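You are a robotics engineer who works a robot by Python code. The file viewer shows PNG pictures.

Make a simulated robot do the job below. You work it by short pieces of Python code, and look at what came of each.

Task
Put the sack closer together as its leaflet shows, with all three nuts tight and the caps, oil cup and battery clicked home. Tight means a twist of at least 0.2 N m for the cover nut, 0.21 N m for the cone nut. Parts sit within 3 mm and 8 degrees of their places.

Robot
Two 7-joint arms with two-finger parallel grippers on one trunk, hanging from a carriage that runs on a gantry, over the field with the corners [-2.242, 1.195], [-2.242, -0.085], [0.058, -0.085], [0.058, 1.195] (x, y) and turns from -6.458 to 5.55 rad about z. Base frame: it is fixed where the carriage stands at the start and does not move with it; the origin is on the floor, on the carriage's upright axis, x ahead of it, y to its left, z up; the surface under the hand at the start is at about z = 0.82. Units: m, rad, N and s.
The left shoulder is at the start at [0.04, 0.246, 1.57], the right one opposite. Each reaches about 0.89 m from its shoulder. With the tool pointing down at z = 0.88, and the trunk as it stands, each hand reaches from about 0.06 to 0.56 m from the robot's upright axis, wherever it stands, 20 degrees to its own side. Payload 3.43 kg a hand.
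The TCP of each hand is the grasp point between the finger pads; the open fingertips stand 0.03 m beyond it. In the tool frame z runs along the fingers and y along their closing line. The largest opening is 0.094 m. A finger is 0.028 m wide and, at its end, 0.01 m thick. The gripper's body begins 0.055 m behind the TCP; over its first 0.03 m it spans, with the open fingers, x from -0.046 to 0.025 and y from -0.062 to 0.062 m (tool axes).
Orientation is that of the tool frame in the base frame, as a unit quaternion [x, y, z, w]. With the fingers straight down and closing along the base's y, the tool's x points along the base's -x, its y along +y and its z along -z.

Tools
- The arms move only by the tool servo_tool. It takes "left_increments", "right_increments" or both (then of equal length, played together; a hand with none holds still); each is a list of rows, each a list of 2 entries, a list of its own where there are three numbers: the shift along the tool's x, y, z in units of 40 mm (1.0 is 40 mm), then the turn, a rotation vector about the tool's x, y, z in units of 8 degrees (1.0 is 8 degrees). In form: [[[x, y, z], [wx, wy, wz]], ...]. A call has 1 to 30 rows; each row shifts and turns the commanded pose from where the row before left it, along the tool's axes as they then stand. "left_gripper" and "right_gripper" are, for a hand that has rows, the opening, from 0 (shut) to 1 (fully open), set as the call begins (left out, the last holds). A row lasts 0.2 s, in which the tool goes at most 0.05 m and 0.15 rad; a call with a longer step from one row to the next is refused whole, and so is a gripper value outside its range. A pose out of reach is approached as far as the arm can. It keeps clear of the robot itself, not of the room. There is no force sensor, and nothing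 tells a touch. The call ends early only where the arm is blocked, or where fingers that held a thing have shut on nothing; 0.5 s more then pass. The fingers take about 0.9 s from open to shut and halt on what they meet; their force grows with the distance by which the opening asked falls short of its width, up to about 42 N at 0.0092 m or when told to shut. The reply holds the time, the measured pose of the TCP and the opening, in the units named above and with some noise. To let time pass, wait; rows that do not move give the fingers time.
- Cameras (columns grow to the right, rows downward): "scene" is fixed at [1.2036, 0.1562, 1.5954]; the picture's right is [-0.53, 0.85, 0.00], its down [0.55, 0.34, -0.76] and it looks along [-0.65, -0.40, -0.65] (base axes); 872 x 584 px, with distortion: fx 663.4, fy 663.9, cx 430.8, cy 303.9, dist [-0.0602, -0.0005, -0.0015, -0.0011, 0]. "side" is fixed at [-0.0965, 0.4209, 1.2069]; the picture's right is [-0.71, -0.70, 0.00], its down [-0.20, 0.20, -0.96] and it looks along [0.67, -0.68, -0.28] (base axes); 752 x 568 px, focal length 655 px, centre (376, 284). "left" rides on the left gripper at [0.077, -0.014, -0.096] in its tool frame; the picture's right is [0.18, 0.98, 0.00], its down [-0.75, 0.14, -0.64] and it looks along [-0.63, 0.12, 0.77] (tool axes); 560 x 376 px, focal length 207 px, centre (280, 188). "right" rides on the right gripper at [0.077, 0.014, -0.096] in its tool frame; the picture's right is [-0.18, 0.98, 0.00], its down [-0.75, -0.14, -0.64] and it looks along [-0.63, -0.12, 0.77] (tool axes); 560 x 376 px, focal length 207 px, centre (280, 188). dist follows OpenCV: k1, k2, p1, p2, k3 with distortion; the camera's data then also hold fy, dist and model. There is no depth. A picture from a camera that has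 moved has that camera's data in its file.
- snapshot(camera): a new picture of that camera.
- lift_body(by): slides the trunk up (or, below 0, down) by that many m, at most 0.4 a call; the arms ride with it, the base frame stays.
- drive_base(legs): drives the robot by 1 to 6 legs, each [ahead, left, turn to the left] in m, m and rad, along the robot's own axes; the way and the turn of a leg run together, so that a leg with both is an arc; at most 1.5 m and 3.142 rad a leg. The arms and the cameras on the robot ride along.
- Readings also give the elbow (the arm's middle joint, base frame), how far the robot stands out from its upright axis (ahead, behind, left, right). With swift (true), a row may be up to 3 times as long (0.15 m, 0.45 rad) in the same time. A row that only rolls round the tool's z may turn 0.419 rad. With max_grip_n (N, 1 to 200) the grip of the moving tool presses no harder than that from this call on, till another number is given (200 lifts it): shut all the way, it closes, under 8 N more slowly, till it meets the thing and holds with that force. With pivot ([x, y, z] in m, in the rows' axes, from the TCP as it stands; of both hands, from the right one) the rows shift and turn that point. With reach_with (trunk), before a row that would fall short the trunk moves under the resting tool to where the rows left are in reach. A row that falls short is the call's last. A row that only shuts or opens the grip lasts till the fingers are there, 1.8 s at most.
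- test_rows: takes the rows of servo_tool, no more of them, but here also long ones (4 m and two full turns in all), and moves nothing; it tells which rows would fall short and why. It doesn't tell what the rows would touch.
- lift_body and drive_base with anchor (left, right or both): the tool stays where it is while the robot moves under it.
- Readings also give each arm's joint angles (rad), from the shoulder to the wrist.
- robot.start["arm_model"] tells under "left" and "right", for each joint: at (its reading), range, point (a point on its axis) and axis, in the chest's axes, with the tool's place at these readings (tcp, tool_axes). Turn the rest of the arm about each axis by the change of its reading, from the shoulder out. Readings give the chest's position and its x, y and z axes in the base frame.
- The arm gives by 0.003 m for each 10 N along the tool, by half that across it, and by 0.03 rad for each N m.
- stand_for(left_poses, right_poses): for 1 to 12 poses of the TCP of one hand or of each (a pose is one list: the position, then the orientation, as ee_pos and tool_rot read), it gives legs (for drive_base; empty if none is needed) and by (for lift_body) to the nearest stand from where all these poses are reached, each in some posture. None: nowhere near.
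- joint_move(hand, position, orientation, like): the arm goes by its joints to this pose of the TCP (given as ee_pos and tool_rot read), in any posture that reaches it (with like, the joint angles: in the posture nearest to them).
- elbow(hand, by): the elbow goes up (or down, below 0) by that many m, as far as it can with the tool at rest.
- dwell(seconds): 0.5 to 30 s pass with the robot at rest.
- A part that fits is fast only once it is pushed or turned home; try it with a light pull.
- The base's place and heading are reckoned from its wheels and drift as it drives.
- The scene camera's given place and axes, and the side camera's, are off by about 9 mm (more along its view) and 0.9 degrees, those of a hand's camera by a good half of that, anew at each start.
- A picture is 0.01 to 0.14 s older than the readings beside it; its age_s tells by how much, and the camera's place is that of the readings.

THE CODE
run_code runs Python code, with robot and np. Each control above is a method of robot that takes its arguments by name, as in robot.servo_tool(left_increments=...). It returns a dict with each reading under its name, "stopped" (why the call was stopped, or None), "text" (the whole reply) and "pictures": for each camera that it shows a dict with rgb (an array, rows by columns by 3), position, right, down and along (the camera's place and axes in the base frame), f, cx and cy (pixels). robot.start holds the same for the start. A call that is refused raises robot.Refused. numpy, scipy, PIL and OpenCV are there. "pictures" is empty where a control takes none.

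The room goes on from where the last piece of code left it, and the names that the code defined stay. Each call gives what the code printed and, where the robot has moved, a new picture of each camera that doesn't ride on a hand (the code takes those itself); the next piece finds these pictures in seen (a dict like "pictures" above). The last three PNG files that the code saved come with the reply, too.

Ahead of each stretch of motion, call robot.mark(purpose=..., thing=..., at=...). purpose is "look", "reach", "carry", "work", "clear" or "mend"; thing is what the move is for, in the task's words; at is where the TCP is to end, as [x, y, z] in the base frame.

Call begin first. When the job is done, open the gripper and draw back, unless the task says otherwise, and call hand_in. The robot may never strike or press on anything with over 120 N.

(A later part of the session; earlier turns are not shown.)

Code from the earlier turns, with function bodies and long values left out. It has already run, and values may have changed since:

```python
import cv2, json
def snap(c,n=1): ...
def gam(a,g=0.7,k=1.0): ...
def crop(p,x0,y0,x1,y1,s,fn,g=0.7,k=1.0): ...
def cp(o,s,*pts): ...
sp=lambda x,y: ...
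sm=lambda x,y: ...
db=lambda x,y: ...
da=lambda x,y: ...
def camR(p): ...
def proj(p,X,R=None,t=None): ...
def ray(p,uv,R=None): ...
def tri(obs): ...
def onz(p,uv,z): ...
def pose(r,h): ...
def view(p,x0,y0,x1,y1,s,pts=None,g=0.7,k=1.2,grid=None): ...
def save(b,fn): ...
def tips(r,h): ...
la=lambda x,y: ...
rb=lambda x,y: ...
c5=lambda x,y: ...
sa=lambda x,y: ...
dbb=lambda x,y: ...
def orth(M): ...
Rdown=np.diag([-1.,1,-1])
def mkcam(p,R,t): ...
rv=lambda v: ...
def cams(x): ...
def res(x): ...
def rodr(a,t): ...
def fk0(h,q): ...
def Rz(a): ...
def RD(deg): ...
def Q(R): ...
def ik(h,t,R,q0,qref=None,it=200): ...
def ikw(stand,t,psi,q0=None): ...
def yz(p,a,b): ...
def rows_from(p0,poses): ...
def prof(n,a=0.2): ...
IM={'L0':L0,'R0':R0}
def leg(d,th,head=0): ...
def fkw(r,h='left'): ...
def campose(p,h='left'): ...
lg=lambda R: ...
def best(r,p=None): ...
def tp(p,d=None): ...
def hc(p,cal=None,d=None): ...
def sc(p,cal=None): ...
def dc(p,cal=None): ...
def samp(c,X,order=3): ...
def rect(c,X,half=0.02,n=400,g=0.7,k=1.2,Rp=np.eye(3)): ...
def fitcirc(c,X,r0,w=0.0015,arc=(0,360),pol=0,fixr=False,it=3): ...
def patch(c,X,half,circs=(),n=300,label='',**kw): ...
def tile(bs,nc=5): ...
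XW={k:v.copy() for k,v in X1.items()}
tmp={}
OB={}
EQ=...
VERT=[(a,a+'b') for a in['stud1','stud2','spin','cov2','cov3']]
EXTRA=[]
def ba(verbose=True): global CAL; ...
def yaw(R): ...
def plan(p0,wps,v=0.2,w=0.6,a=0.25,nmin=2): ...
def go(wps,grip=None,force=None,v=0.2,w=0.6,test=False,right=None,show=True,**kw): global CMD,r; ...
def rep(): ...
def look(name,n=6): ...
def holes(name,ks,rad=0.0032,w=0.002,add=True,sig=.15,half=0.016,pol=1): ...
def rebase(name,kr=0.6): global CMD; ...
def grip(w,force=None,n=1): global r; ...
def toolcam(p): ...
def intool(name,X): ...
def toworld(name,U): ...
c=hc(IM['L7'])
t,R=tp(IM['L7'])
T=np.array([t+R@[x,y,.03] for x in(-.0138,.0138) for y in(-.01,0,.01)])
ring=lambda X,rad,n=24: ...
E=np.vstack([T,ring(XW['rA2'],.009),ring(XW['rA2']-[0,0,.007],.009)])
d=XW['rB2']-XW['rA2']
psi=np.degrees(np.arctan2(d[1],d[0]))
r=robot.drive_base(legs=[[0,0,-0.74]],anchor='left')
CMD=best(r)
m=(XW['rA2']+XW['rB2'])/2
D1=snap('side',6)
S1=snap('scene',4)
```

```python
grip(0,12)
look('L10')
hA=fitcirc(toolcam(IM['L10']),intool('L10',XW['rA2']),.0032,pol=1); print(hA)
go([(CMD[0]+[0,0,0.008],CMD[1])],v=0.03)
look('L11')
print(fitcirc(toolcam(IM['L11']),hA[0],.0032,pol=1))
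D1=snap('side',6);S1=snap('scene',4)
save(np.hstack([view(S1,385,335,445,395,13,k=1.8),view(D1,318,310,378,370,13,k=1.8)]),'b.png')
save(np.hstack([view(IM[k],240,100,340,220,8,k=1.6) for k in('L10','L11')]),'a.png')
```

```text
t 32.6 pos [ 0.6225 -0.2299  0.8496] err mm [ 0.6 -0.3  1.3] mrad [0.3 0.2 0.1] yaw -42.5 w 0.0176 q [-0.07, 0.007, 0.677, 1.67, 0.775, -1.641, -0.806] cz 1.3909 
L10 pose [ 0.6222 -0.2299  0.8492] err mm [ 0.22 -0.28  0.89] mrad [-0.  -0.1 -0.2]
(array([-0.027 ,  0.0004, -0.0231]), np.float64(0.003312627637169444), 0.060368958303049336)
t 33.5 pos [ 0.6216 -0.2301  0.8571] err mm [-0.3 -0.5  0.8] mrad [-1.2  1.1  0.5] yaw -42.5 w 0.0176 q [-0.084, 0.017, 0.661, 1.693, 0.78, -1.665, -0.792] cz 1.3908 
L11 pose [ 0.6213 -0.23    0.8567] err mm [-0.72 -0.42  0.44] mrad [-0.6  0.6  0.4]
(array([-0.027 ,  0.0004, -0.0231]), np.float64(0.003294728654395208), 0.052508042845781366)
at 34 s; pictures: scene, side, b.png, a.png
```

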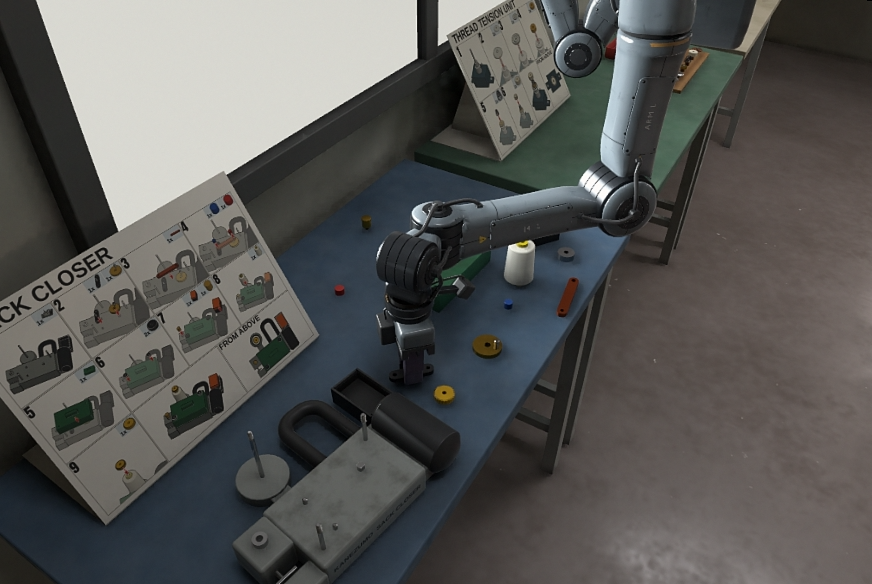

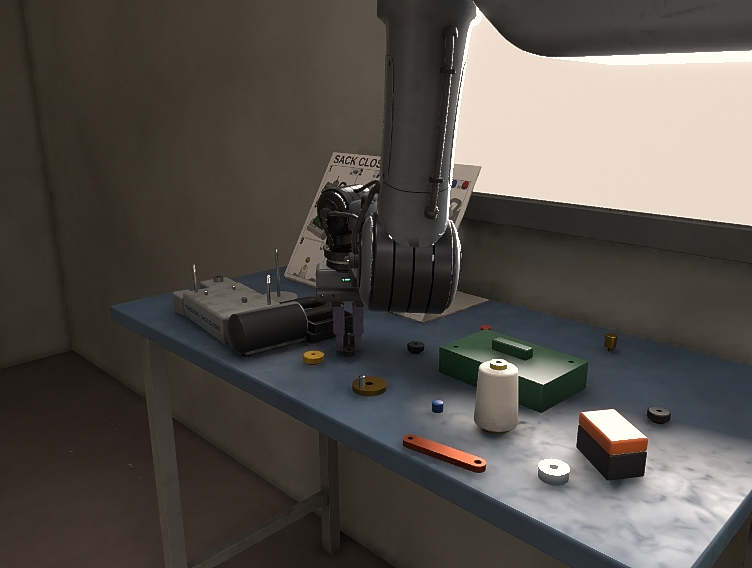

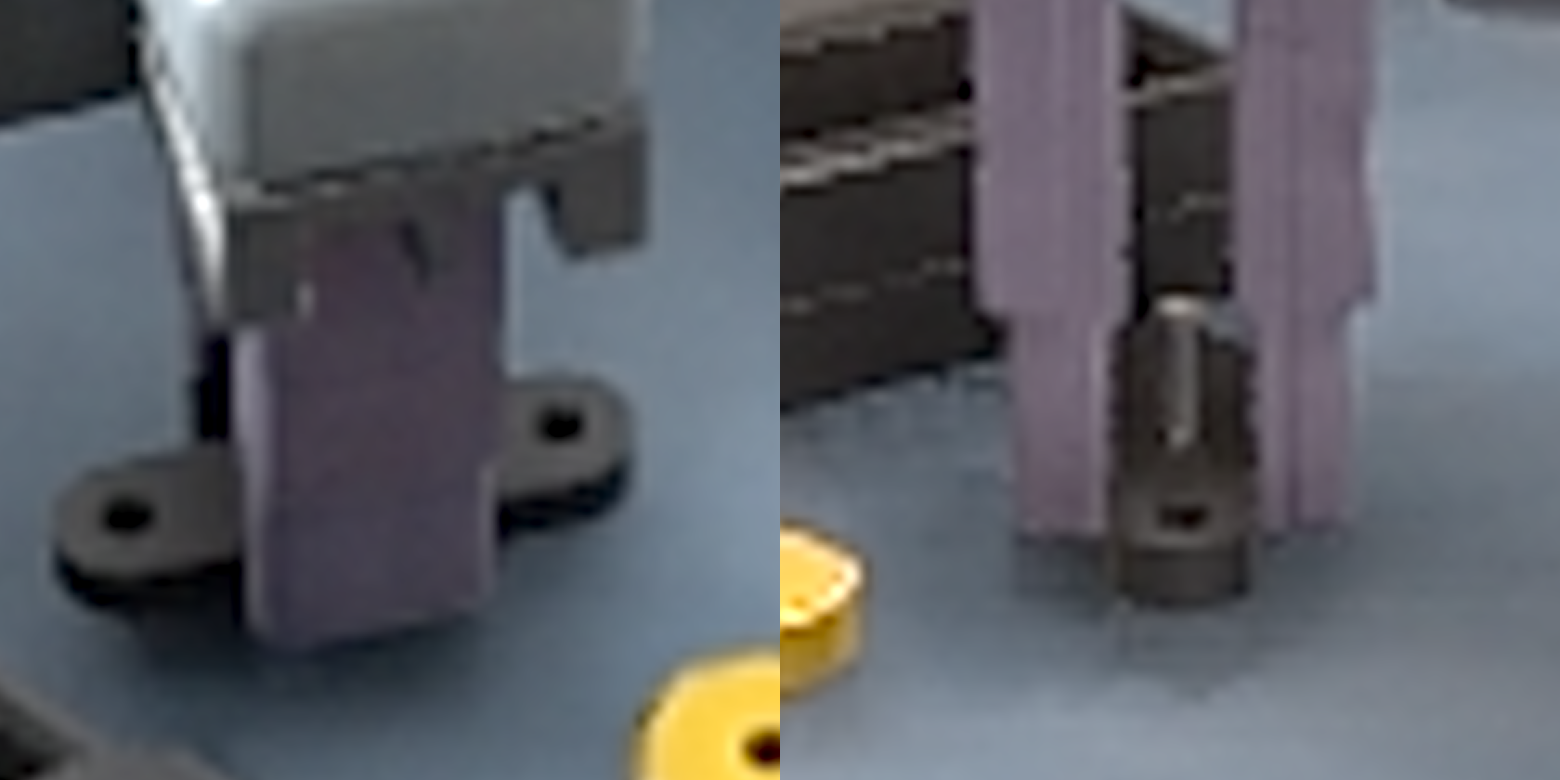

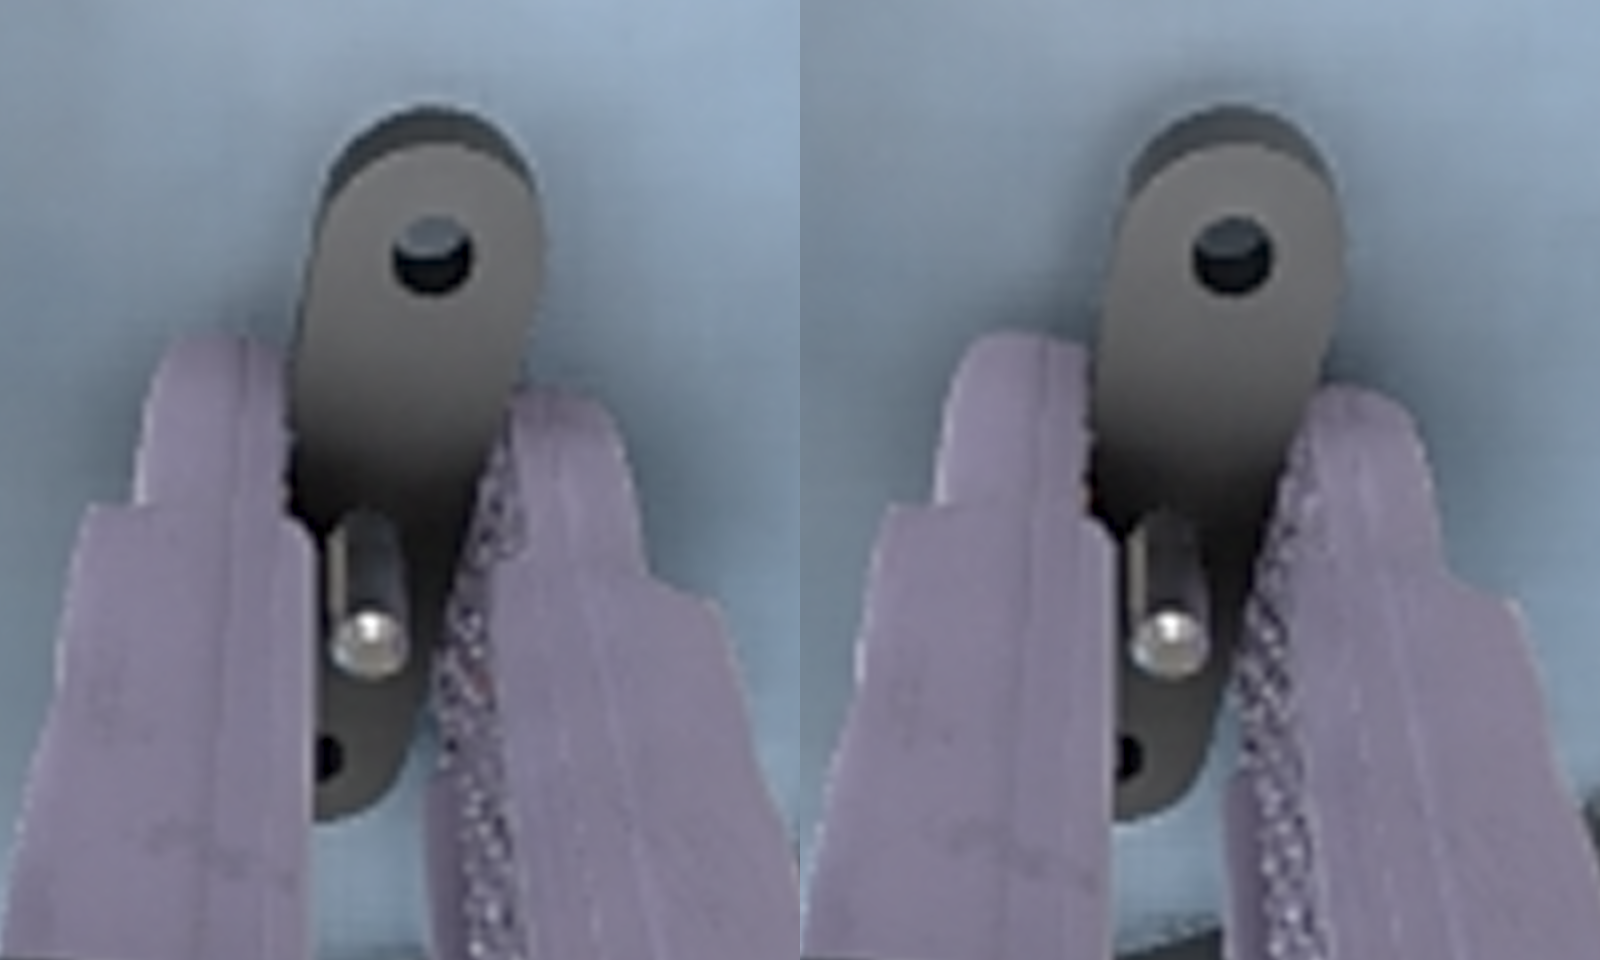

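```python
def chk():
    if r['stopped']: raise RuntimeError(r['stopped'])
robot.mark(purpose='carry',thing='black lever onto its two pins',at=[0.905,-0.178,0.90])
go([(CMD[0]+[0.004,0.003,0.04],RD(psi-5)),([0.66,-0.21,0.945],RD(-60))],v=0.1,w=0.4); chk()
look('L12')
print(fitcirc(toolcam(IM['L12']),hA[0],.0032,pol=1))
go([([0.75,-0.19,0.965],RD(-80)),([0.86,-0.18,0.962],RD(-97)),([0.900,-0.178,0.945],RD(-99.5))],v=0.12,w=0.4,test=True)
```

```text
t 35.4 pos [ 0.6601 -0.2105  0.9458] err mm [ 0.1 -0.5  0.8] mrad [-4.8  3.8  3. ] yaw -59.8 w 0.0176 q [-0.127, 0.155, 0.723, 1.854, 0.634, -1.923, -0.976] cz 1.3909 
L12 pose [ 0.6597 -0.2104  0.9456] err mm [-0.29 -0.36  0.65] mrad [-3.9  3.3  3.1]
(array([-0.027 ,  0.0004, -0.0231]), np.float64(0.003339822268726277), 0.0746718644408737)
13 every row is in reach
at 35 s; pictures: scene, side
```

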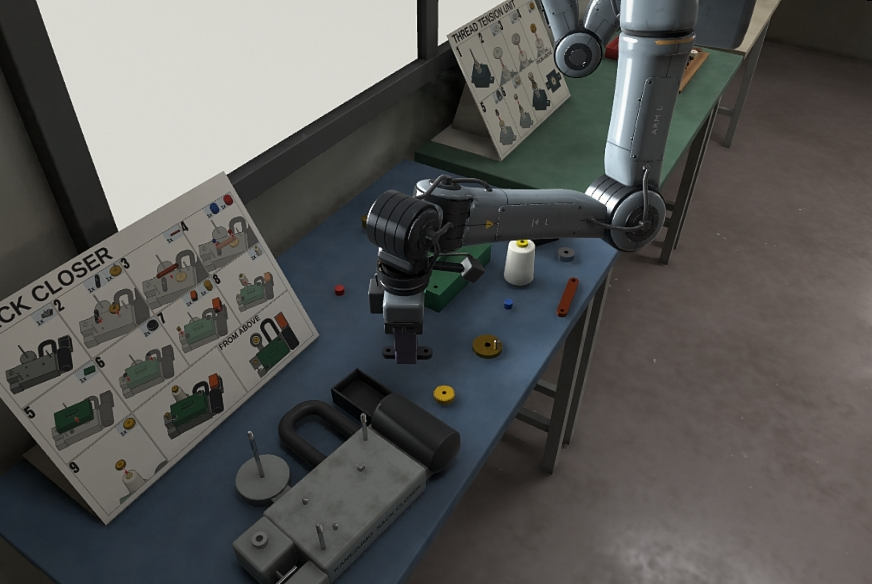

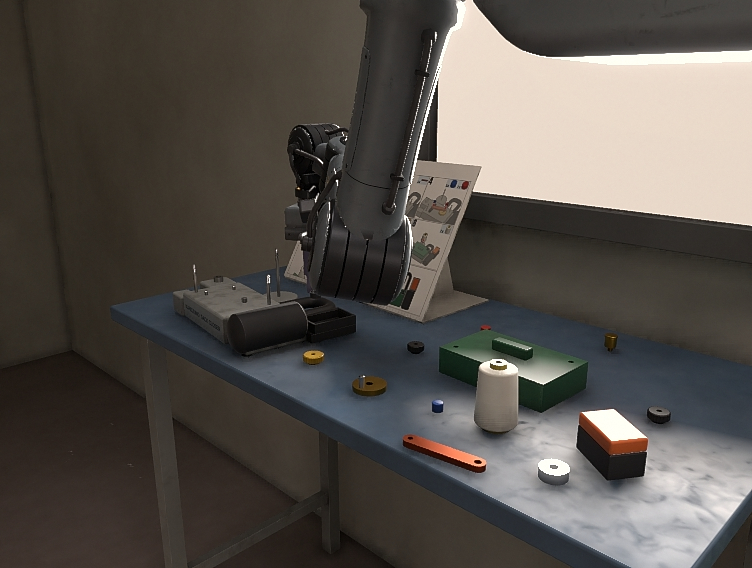

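```python
holes('L12',['nutA','ynut'])
go([([0.74,-0.185,0.964],RD(-78)),([0.82,-0.175,0.962],RD(-94)),([0.868,-0.174,0.935],RD(-99.5))],v=0.12,w=0.4); chk()
look('L13')
print(fitcirc(toolcam(IM['L13']),hA[0],.0032,pol=1))
MK=['pin1','pin2','shaft','stud1','stud1b','stud2','stud2b','spin','spinb','sock','bay1','bay2']
save(view(IM['L13'],40,20,520,270,3.5,proj(hc(IM['L13']),np.array([XW[k] for k in MK])),k=1.0),'a.png')
```

```text
L12 nutA [ 0.5454 -0.3041  0.832 ] [-0.1  -0.97] r 3.05 0.08
L12 ynut [ 0.6309 -0.1654  0.8312] [-0.05 -0.62] r 3.14 0.05
t 38.2 pos [ 0.868  -0.1748  0.9362] err mm [ 0.  -0.8  1.2] mrad [ 1.1 -1.4 -4.7] yaw -99.8 w 0.0176 q [0.257, 0.534, 1.058, 1.07, 0.218, -1.658, -1.707] cz 1.3905 
L13 pose [ 0.8678 -0.1744  0.936 ] err mm [-0.23 -0.43  1.01] mrad [ 1.3 -1.5 -4.3]
(array([-0.0266,  0.0005, -0.0231]), np.float64(0.003086422093144367), 0.13701851649307328)
at 38 s; pictures: scene, side, a.png
```

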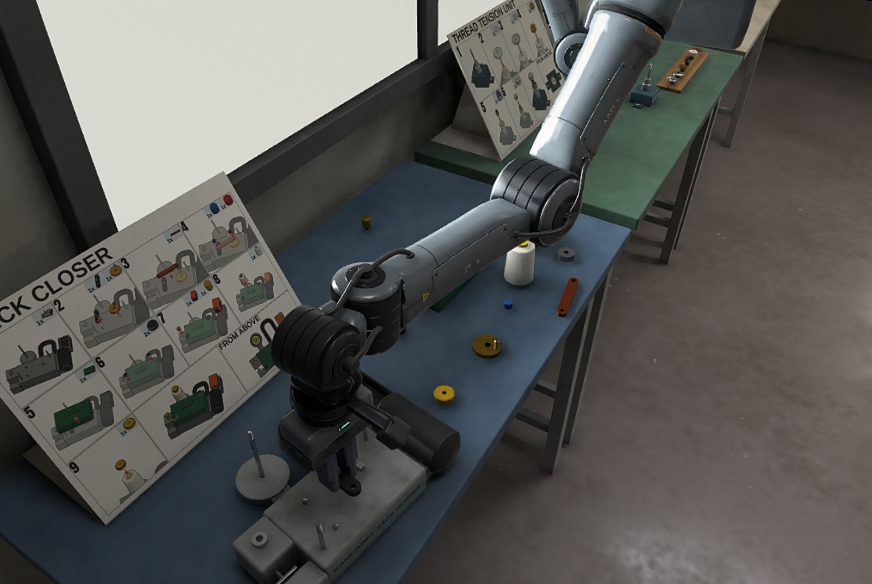

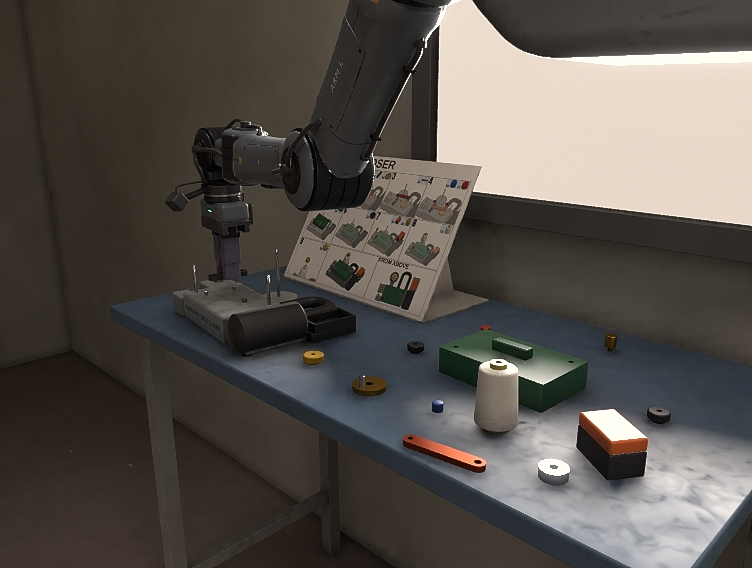

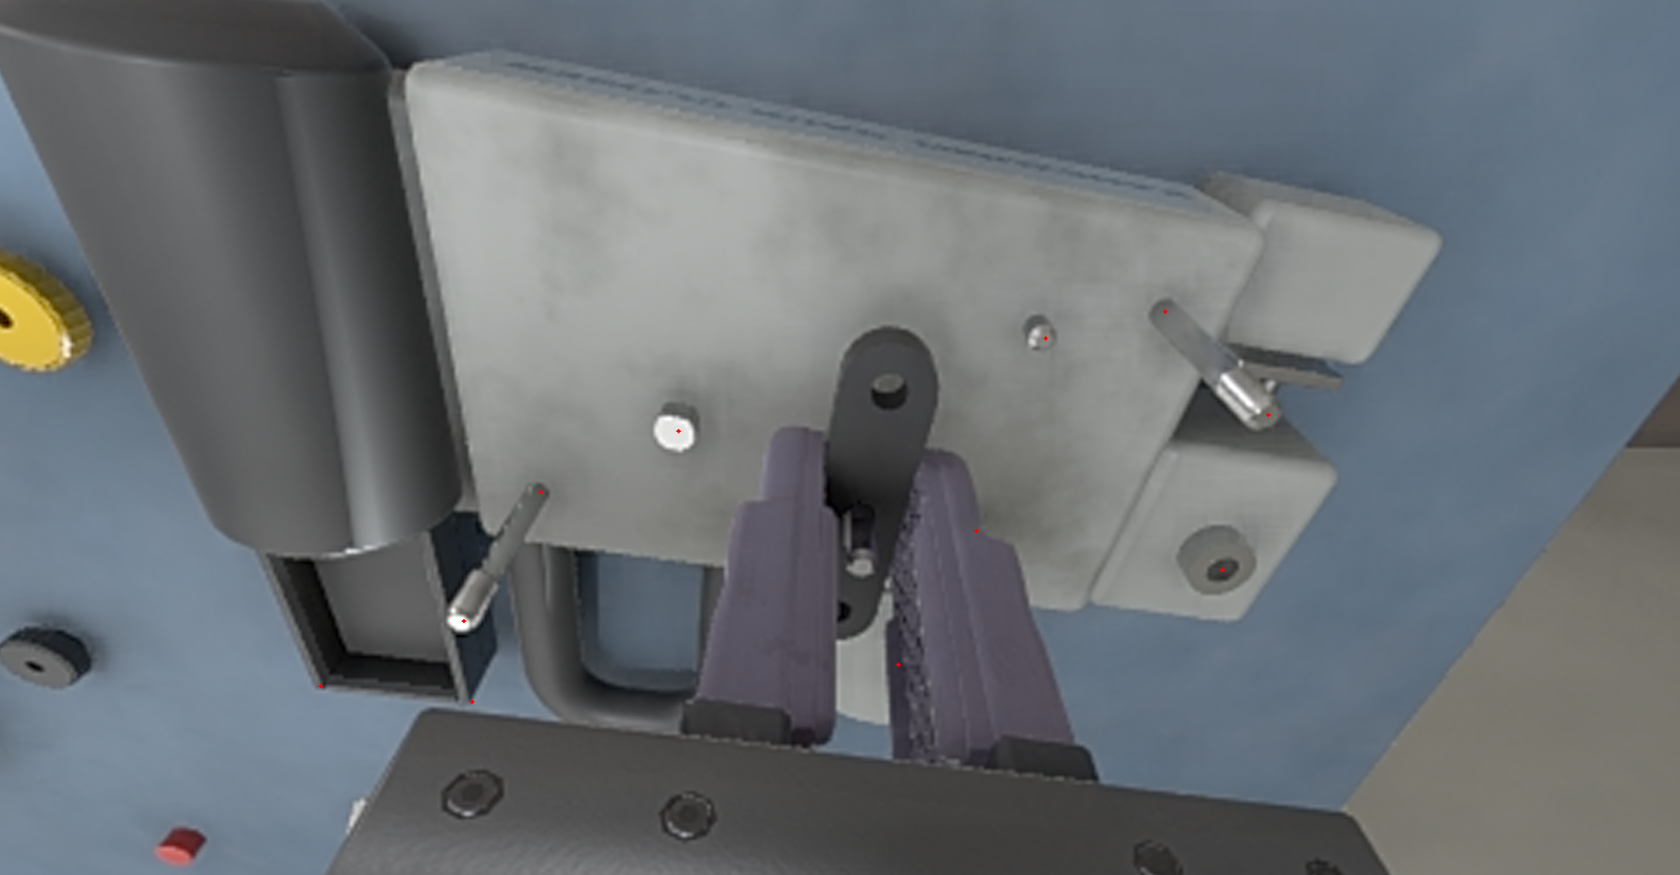

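```python
def sil(c,xy,prof_,nd=48):
    # support points of the outline of a solid of revolution, prof_ = [(z,r),...]
    P_=np.vstack([proj(c,ring([xy[0],xy[1],z],rad,96)) for z,rad in prof_])
    h=cv2.convexHull(P_.astype(np.float32),returnPoints=False).ravel(); Hh=P_[h]; Hc=np.vstack([Hh,Hh[:1]])
    seg=np.diff(Hc,axis=0); L=np.linalg.norm(seg,axis=1); s=np.r_[0,np.cumsum(L)]; u=(np.arange(nd)+.5)/nd*s[-1]; j=np.searchsorted(s,u)-1
    fr=(u-s[j])/L[j]; pts=Hc[j]+seg[j]*fr[:,None]; n=np.stack([seg[j,1],-seg[j,0]],1)/L[j,None]
    n*=np.sign(((pts-pts.mean(0))*n).sum(1))[:,None]
    return pts,n,h[j],h[(j+1)%len(h)],fr
def edges(c,pts,n,w=1.6,pol=0):
    o=np.linspace(-w,w,33); m=(pts[:,None,:]+n[:,None,:]*o[None,:,None]-.5).astype(np.float32)
    v=cv2.remap(c['avg'].astype(np.float32),m[...,0],m[...,1],cv2.INTER_CUBIC); g=np.gradient(v,axis=1)
    g=np.linalg.norm(g,axis=2) if pol==0 else np.maximum(pol*g.mean(2),0)
    st_=g.max(1); g=g*np.exp(-.5*(o/w)**2); g=np.maximum(g-.6*g.max(1,keepdims=True),0)+1e-9
    return (g*o).sum(1)/g.sum(1),st_
def fitcyl(c,xy,z0,z1,rad,ch=0.0006,freer=True,freez=False,pol=1,mask=None,w=1.8,nd=64):
    x=np.array([xy[0],xy[1],rad,z1]); idx=[0,1]+([2] if freer else [])+([3] if freez else [])
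    pf=lambda x:[(z0,x[2]),(x[3]-ch,x[2]),(x[3],x[2]-ch)]
    for it in range(8):
        pts,n,a,b,fr=sil(c,x[:2],pf(x),nd); e,s_=edges(c,pts,n,w if it<4 else 1.3,pol)
        def F(x):
            P_=np.vstack([proj(c,ring([x[0],x[1],z],rr,96)) for z,rr in pf(x)]); return ((P_[a]*(1-fr[:,None])+P_[b]*fr[:,None]-pts)*n).sum(1)
        J=np.array([F(x+1e-5*np.eye(4)[i])/1e-5 for i in idx]).T
        wt=np.minimum(1,s_/np.percentile(s_,60))**2/(1+(e/(1. if it<3 else .3))**2)
        if mask is not None: wt=wt*mask(pts,n)
        x[idx]+=np.linalg.solve(J.T@(J*wt[:,None])+1e3*np.eye(len(idx)),J.T@(wt*e))
    return x,sil(c,x[:2],pf(x),nd)[0],float(np.sqrt((wt*e*e).sum()/wt.sum()))
def zoom(c,pts,label='',n=320,pad=5,k=1.1):
    lo,hi=pts.min(0),pts.max(0); m_=(lo+hi)/2; h=max(hi-lo)/2+pad; s=n/(2*h)
    b=view(c,m_[0]-h,m_[1]-h,m_[0]+h+.5/s,m_[1]+h+.5/s,s,pts,k=k)[:n,:n].copy(); cv2.putText(b,label,(3,14),0,0.5,(0,255,0),1); return b
def cam(i): return hc(IM[i]) if i[0]=='L' else sc(IM[i]) if i[0]=='S' else dc(IM[i])
ZD=XW['stud1b'][2]; bs=[]
for i,ks in {'L13':['pin1','shaft','stud1','stud2'],'S':['pin1','pin2','shaft','stud1','stud2'],'L7':['pin1','shaft','stud2'],'D':['pin1','pin2','shaft']}.items():
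    for k in ks:
        x,pts,e=fitcyl(cam(i),XW[k][:2],ZD,XW[k][2],0.0045 if k=='shaft' else .003,freez=k[:2]=='st'); print(i,k,x,np.round((x[:2]-XW[k][:2])*1e3,2),round(e,2)); bs.append(zoom(cam(i),pts[::2],i+k,k=1.1 if i[0]=='L' else 1.6)); tmp[i,k]=x
save(tile(bs),'a.png')
```

```text
L13 pin1 [ 0.9093 -0.1526  0.0031  0.8746] [-0.51 -0.24] 0.12
L13 shaft [ 0.8243 -0.1753  0.0045  0.8746] [-0.69  0.32] 0.31
L13 stud1 [ 0.9373 -0.1486  0.0029  0.9161] [-0.47 -0.06] 0.26
L13 stud2 [ 0.7836 -0.1973  0.0023  0.9173] [0.05 0.4 ] 0.31
S pin1 [ 0.9096 -0.1527  0.003   0.8746] [-0.22 -0.36] 0.17
S pin2 [ 0.902  -0.2049  0.0026  0.8746] [ 0.98 -0.22] 0.22
S shaft [ 0.8246 -0.176   0.0049  0.8746] [-0.33 -0.35] 0.19
S stud1 [ 0.938  -0.1488  0.0028  0.9226] [ 0.2  -0.16] 0.17
S stud2 [ 0.7837 -0.1975  0.0029  0.9223] [0.17 0.25] 0.26
L7 pin1 [ 0.9117 -0.1521  0.003   0.8746] [1.85 0.2 ] 0.12
L7 shaft [ 0.8268 -0.1755  0.0048  0.8746] [1.83 0.12] 0.2
L7 stud2 [ 0.7844 -0.197   0.0024  0.9199] [0.83 0.75] 0.26
D pin1 [ 0.9033 -0.1491  0.0027  0.8746] [-6.54  3.26] 0.17
D pin2 [ 0.8996 -0.2048  0.0022  0.8746] [-1.49 -0.09] 0.35
D shaft [ 0.8267 -0.1765  0.0046  0.8746] [ 1.68 -0.87] 0.17
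at 38 s; pictures: a.png
```

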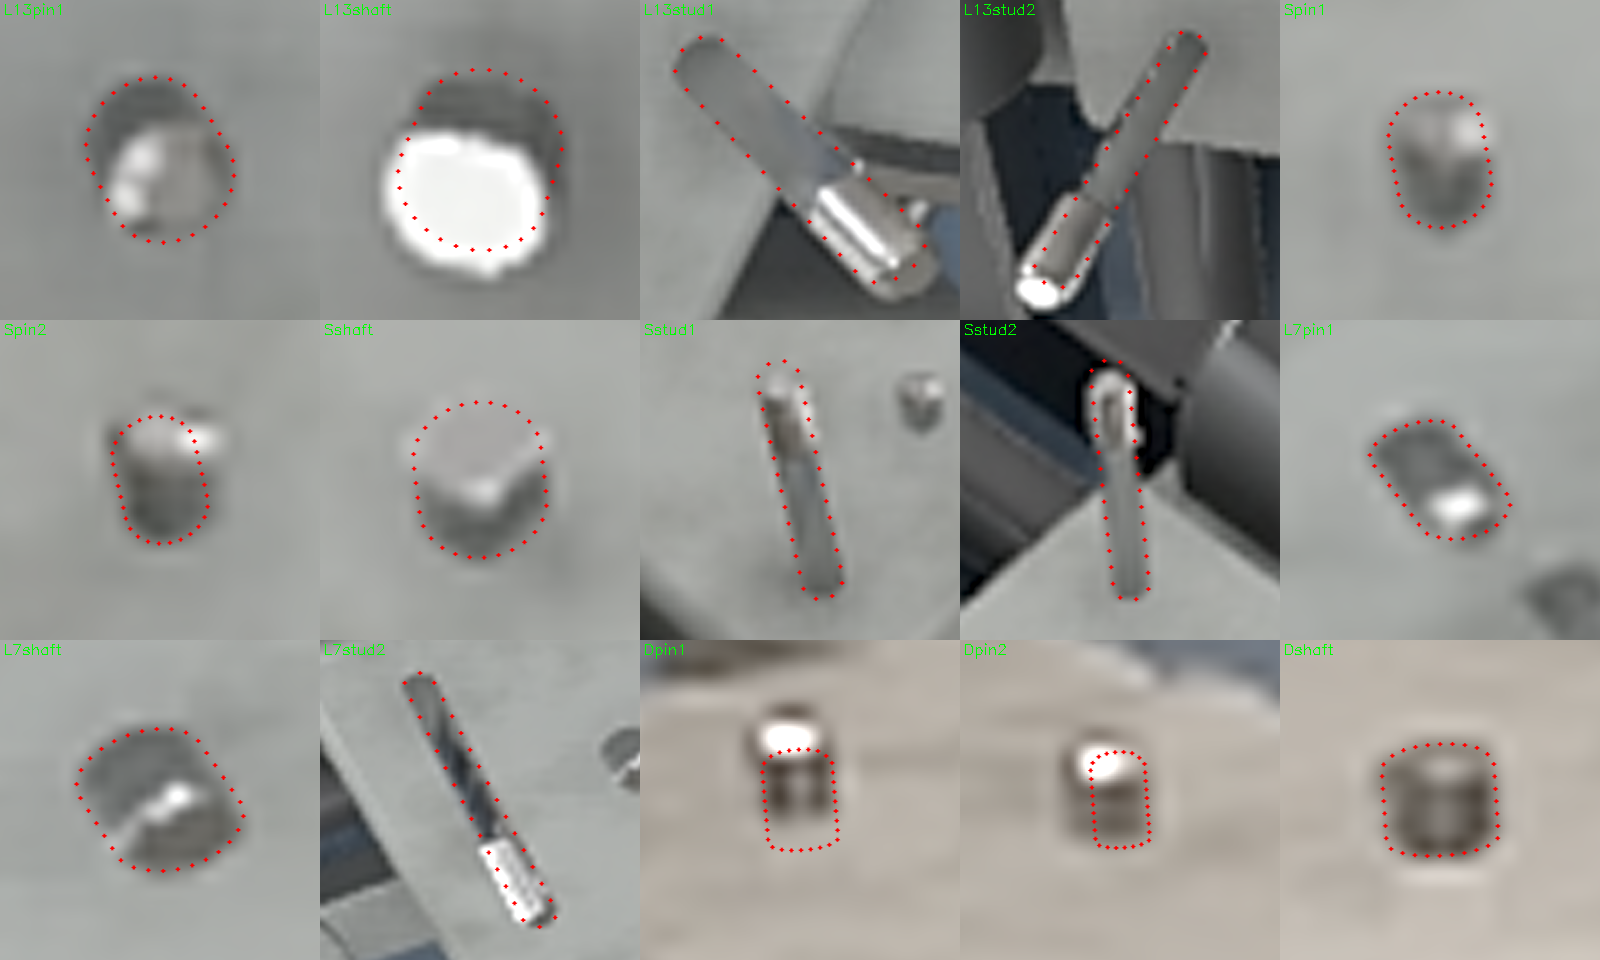

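```python
RAD={'pin1':.003,'pin2':.003,'shaft':.00465,'stud1':.00275,'stud2':.00275}
def foot(i,k,sig=.2,add=True,h=None,freer=False):
    c=cam(i); b=XW[k+'b']; z1=XW[k][2]; hh=h or (0.0035 if k[:2]!='st' else 0.014)
    u0=proj(c,b); u1=proj(c,b+[0,0,hh]); dv=(u1-u0); L=np.linalg.norm(dv)
    x,pts,e=fitcyl(c,b[:2],b[2],min(z1,b[2]+.03),RAD[k],freer=freer,mask=lambda p,n:((p-u0)@dv/L<L)*1.0)
    print(i,k,x[:3],np.round((x[:2]-b[:2])*1e3,2),round(e,2))
    if add: OB[i,k+'b']=(proj(c,[x[0],x[1],b[2]]),sig)
    return zoom(c,pts[::2],i+k,n=300,k=1.1 if i[0]=='L' else 1.6)
for k in['pin1','pin2','shaft']:
    XW[k+'b']=np.r_[XW[k][:2],ZD]; VERT.append((k,k+'b'))
    for i in 'SD': OB[i,k]=(OB[i,k][0],.5)
EQ[3]=['stud1b','stud2b','pin1b','pin2b','shaftb']
bs=[]
for i,ks in {'L13':['pin1','shaft','stud1','stud2'],'S':['pin1','pin2','shaft','stud1','stud2'],'L7':['pin1','shaft','stud2']}.items():
    for k in ks: bs.append(foot(i,k))
for i in['L13','S']:
    c=cam(i); Y,rr_,e=fitcirc(c,XW['sock'],.004,pol=1,w=.002); print(i,Y,rr_,e); OB[i,'sock']=(proj(c,Y),.15); bs.append(patch(c,XW['sock'],.016,[(Y,rr_)]))
bs+=holes('L13',['nutA'],sig=.25)
v13=lambda x,y:np.array([40+x/3.5,20+y/3.5])
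OB['L13','shaft']=(v13(675,432),.3);OB['L13','stud2']=(v13(461,621),.4);OB['L13','stud1']=(v13(1265,415),.4)
EXTRA.append(lambda X,l:(np.linalg.norm(X['pin1b']-X['pin2b'])-np.linalg.norm(X['rockA']-X['rockB']))/.0001)
ba()
for k in['pin1b','pin2b','pin1','shaftb','shaft','stud1b','stud2b','stud1','sock','rockA']:print(k,XW[k])
ang=lambda a,b:np.degrees(np.arctan2((XW[b]-XW[a])[1],(XW[b]-XW[a])[0]))
print(ang('pin1b','pin2b'),ang('bay1','bay2'),tp(IM['L13'])[0],IM['L13']['d'])
save(tile(bs),'a.png')
save(rect(cam('L13'),[0.86,-0.178,XW['pin1b'][2]],0.12,1200,k=1,Rp=Rz(np.radians(-9))),'b.png')
```

```text
L13 pin1 [ 0.9092 -0.1525  0.003 ] [-0.62 -0.18] 0.1
L13 shaft [ 0.8242 -0.1758  0.0046] [-0.75 -0.18] 0.25
L13 stud1 [ 0.937  -0.1487  0.0027] [-0.79 -0.06] 0.26
L13 stud2 [ 0.7831 -0.1976  0.0027] [-0.5   0.16] 0.18
S pin1 [ 0.9096 -0.1526  0.003 ] [-0.19 -0.26] 0.1
S pin2 [ 0.9015 -0.2049  0.003 ] [ 0.44 -0.19] 0.06
S shaft [ 0.825  -0.176   0.0046] [-0.01 -0.32] 0.19
S stud1 [ 0.9378 -0.1486  0.0027] [0.   0.04] 0.09
S stud2 [ 0.7839 -0.1973  0.0027] [0.28 0.43] 0.13
L7 pin1 [ 0.9115 -0.1521  0.003 ] [1.64 0.21] 0.08
L7 shaft [ 0.8262 -0.1754  0.0046] [1.24 0.22] 0.1
L7 stud2 [ 0.7848 -0.1972  0.0027] [1.22 0.51] 0.11
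L13 [ 0.9708 -0.2164  0.8762] 0.004174838065936816 0.10140622903115615
S [ 0.9707 -0.2162  0.8762] 0.004224110069370112 0.06958242621428479
L13 nutA [ 0.5436 -0.3035  0.832 ] [-1.85 -0.42] r 2.98 0.09
  big D stud2 [-0.9167  0.2516]
rms 0.5964446292879939 handcal [ 3.915  -3.9749 -2.0448  2.7972  3.9197  7.5249] sd [0.2902 0.2464 0.3617 0.8399 1.0065 1.1658]
pin1b [ 0.9094 -0.152   0.8683]
pin2b [ 0.9011 -0.2044  0.8683]
pin1 [ 0.9094 -0.152   0.8751]
shaftb [ 0.8247 -0.1754  0.8683]
shaft [ 0.8247 -0.1754  0.8754]
stud1b [ 0.9372 -0.1482  0.8683]
stud2b [ 0.7837 -0.1971  0.8683]
stud1 [ 0.9372 -0.1482  0.9196]
sock [ 0.9704 -0.2153  0.8773]
rockA [ 0.5897 -0.2315  0.8265]
-98.98636205574803 -8.235988113176422 [ 0.868  -0.1745  0.9359] [ 0.0003 -0.     -0.0001  0.0001 -0.0004  0.0002]
at 38 s; pictures: a.png, b.png
```

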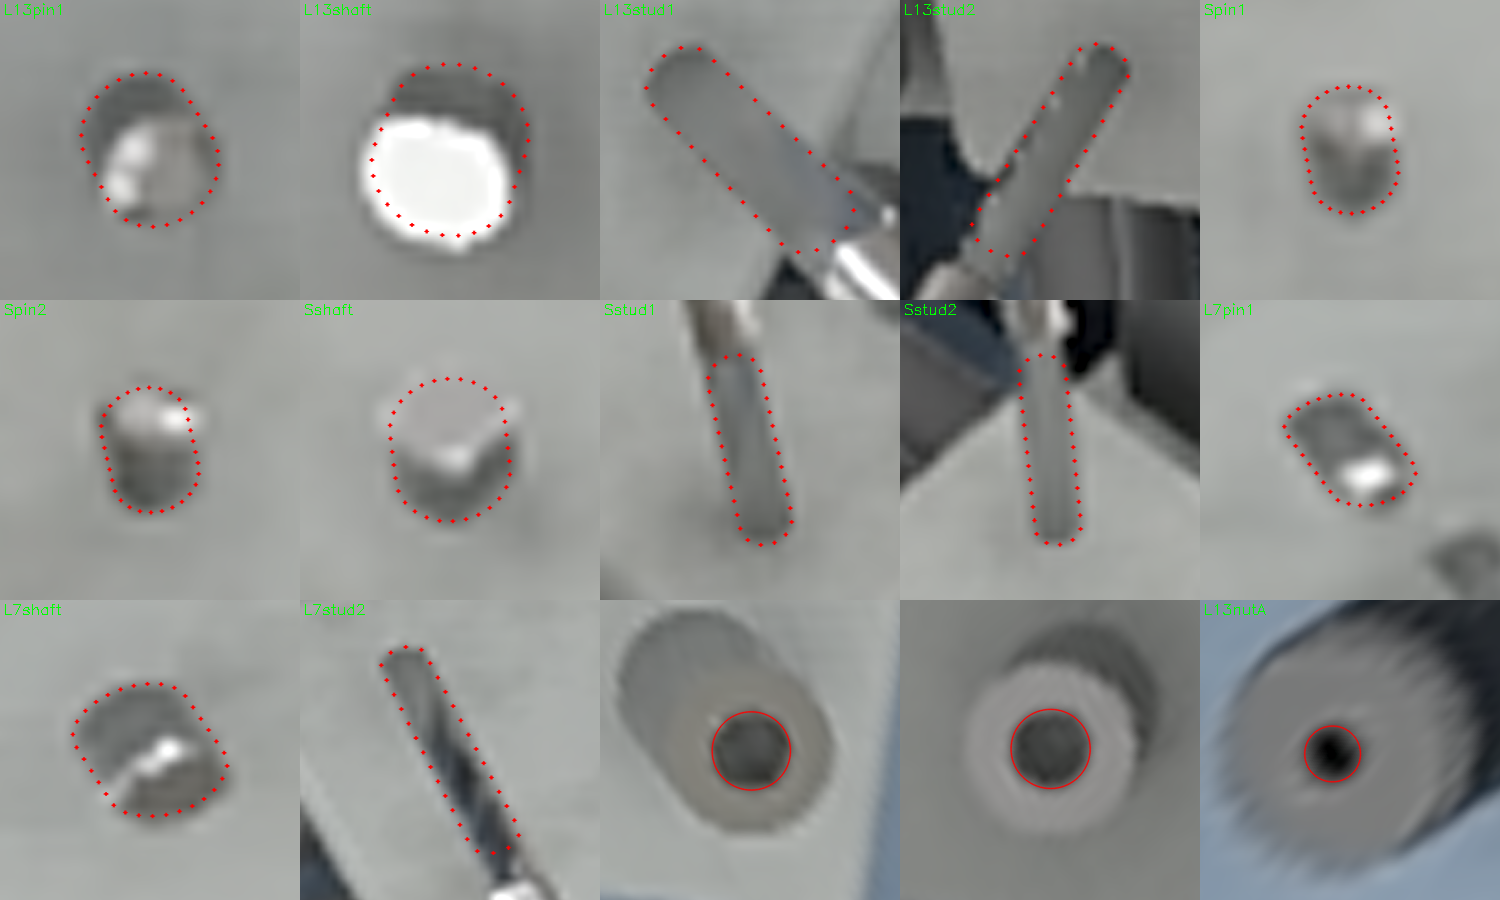

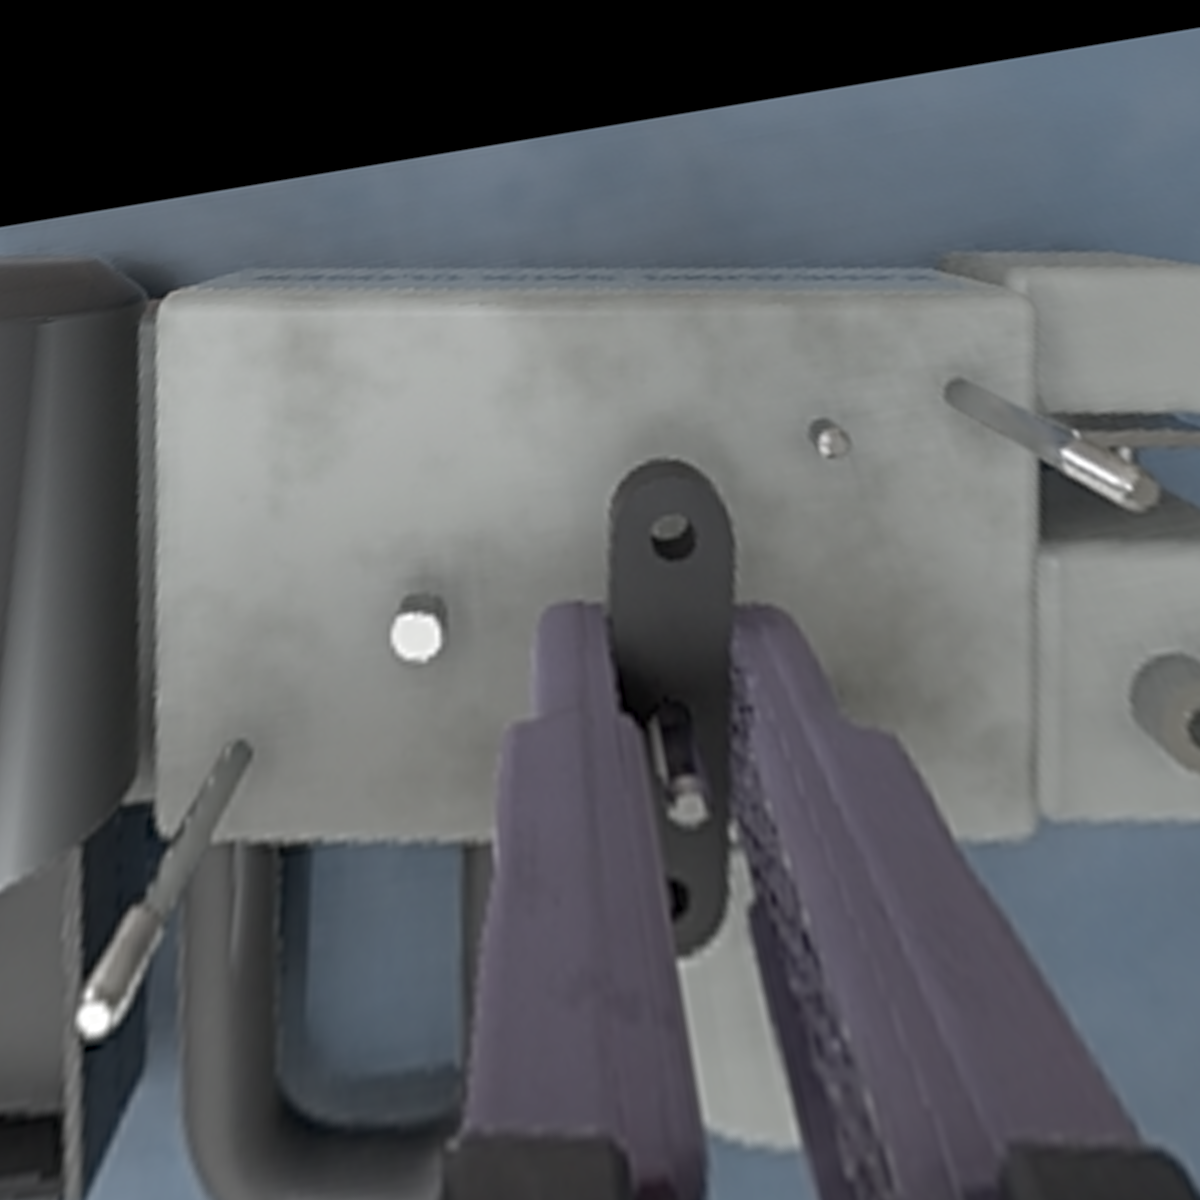

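```python
tc=toolcam(IM['L11']); zt=intool('L10',XW['rA2'])[2]
A_=fitcirc(tc,[-.027,0.0004,zt],.0033,pol=1); B_=fitcirc(tc,[.026,0.0004,zt],.0032,pol=1,arc=(10,170),fixr=True,w=.001); print(A_,B_)
PSI=-8.96
def place(U,X,psi):
    R=RD(psi); return np.array(X)-R@Rdown@np.array(U),R
Um=A_[0]+[0.02655,(B_[0][1]-A_[0][1])/2*0.5,0]
tgt=lambda dz:place(Um,(XW['pin1b']+XW['pin2b'])/2+[0,0,0.007+dz],PSI-90)
rebase('L13'); print(tgt(0))
go([(tgt(0.022)[0]+[-0.004,0,0],RD(PSI-90)),tgt(0.010)],v=0.07); chk()
look('L14')
def reg(i,ks=('shaft','stud1','stud2'),sock=True):
    bs=[foot(i,k) for k in ks]
    if sock: bs+=holes(i,['sock'],rad=.0042)
    ba(); print(i,tp(IM[i])[0],'yaw',yaw(tp(IM[i])[1]),'tilt',tp(IM[i])[1][:2,2]*1e3,'d',IM[i]['d']*1e3); return bs
save(view(IM['L14'],40,20,520,270,3.5,proj(hc(IM['L14']),np.array([XW[k] for k in MK])),k=1.0),'a.png')
S1=snap('scene',4); save(view(S1,285,470,365,560,10,k=1.8),'b.png')
```

```text
(array([-0.0273,  0.0004, -0.0227]), np.float64(0.0032868157584355832), 0.05468461188766782) (array([ 0.0256,  0.0002, -0.0227]), 0.0032, 0.11875992949922187)
(array([ 0.9048, -0.1789,  0.898 ]), array([[ 0.1557,  0.9878,  0.    ],
       [ 0.9878, -0.1557,  0.    ],
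       [ 0.    ,  0.    , -1.    ]]))
t 39.7 pos [ 0.9047 -0.1793  0.9071] err mm [-0.1 -0.4 -0.9] mrad [ 0.9 -1.7  3.8] yaw -98.7 w 0.0176 q [0.375, 0.684, 1.037, 0.695, 0.168, -1.459, -1.67] cz 1.3905 
L14 pose [ 0.9044 -0.1791  0.907 ] err mm [-0.37 -0.23 -0.98] mrad [ 1.6 -1.2  4. ]
at 40 s; pictures: scene, side, a.png, b.png
```

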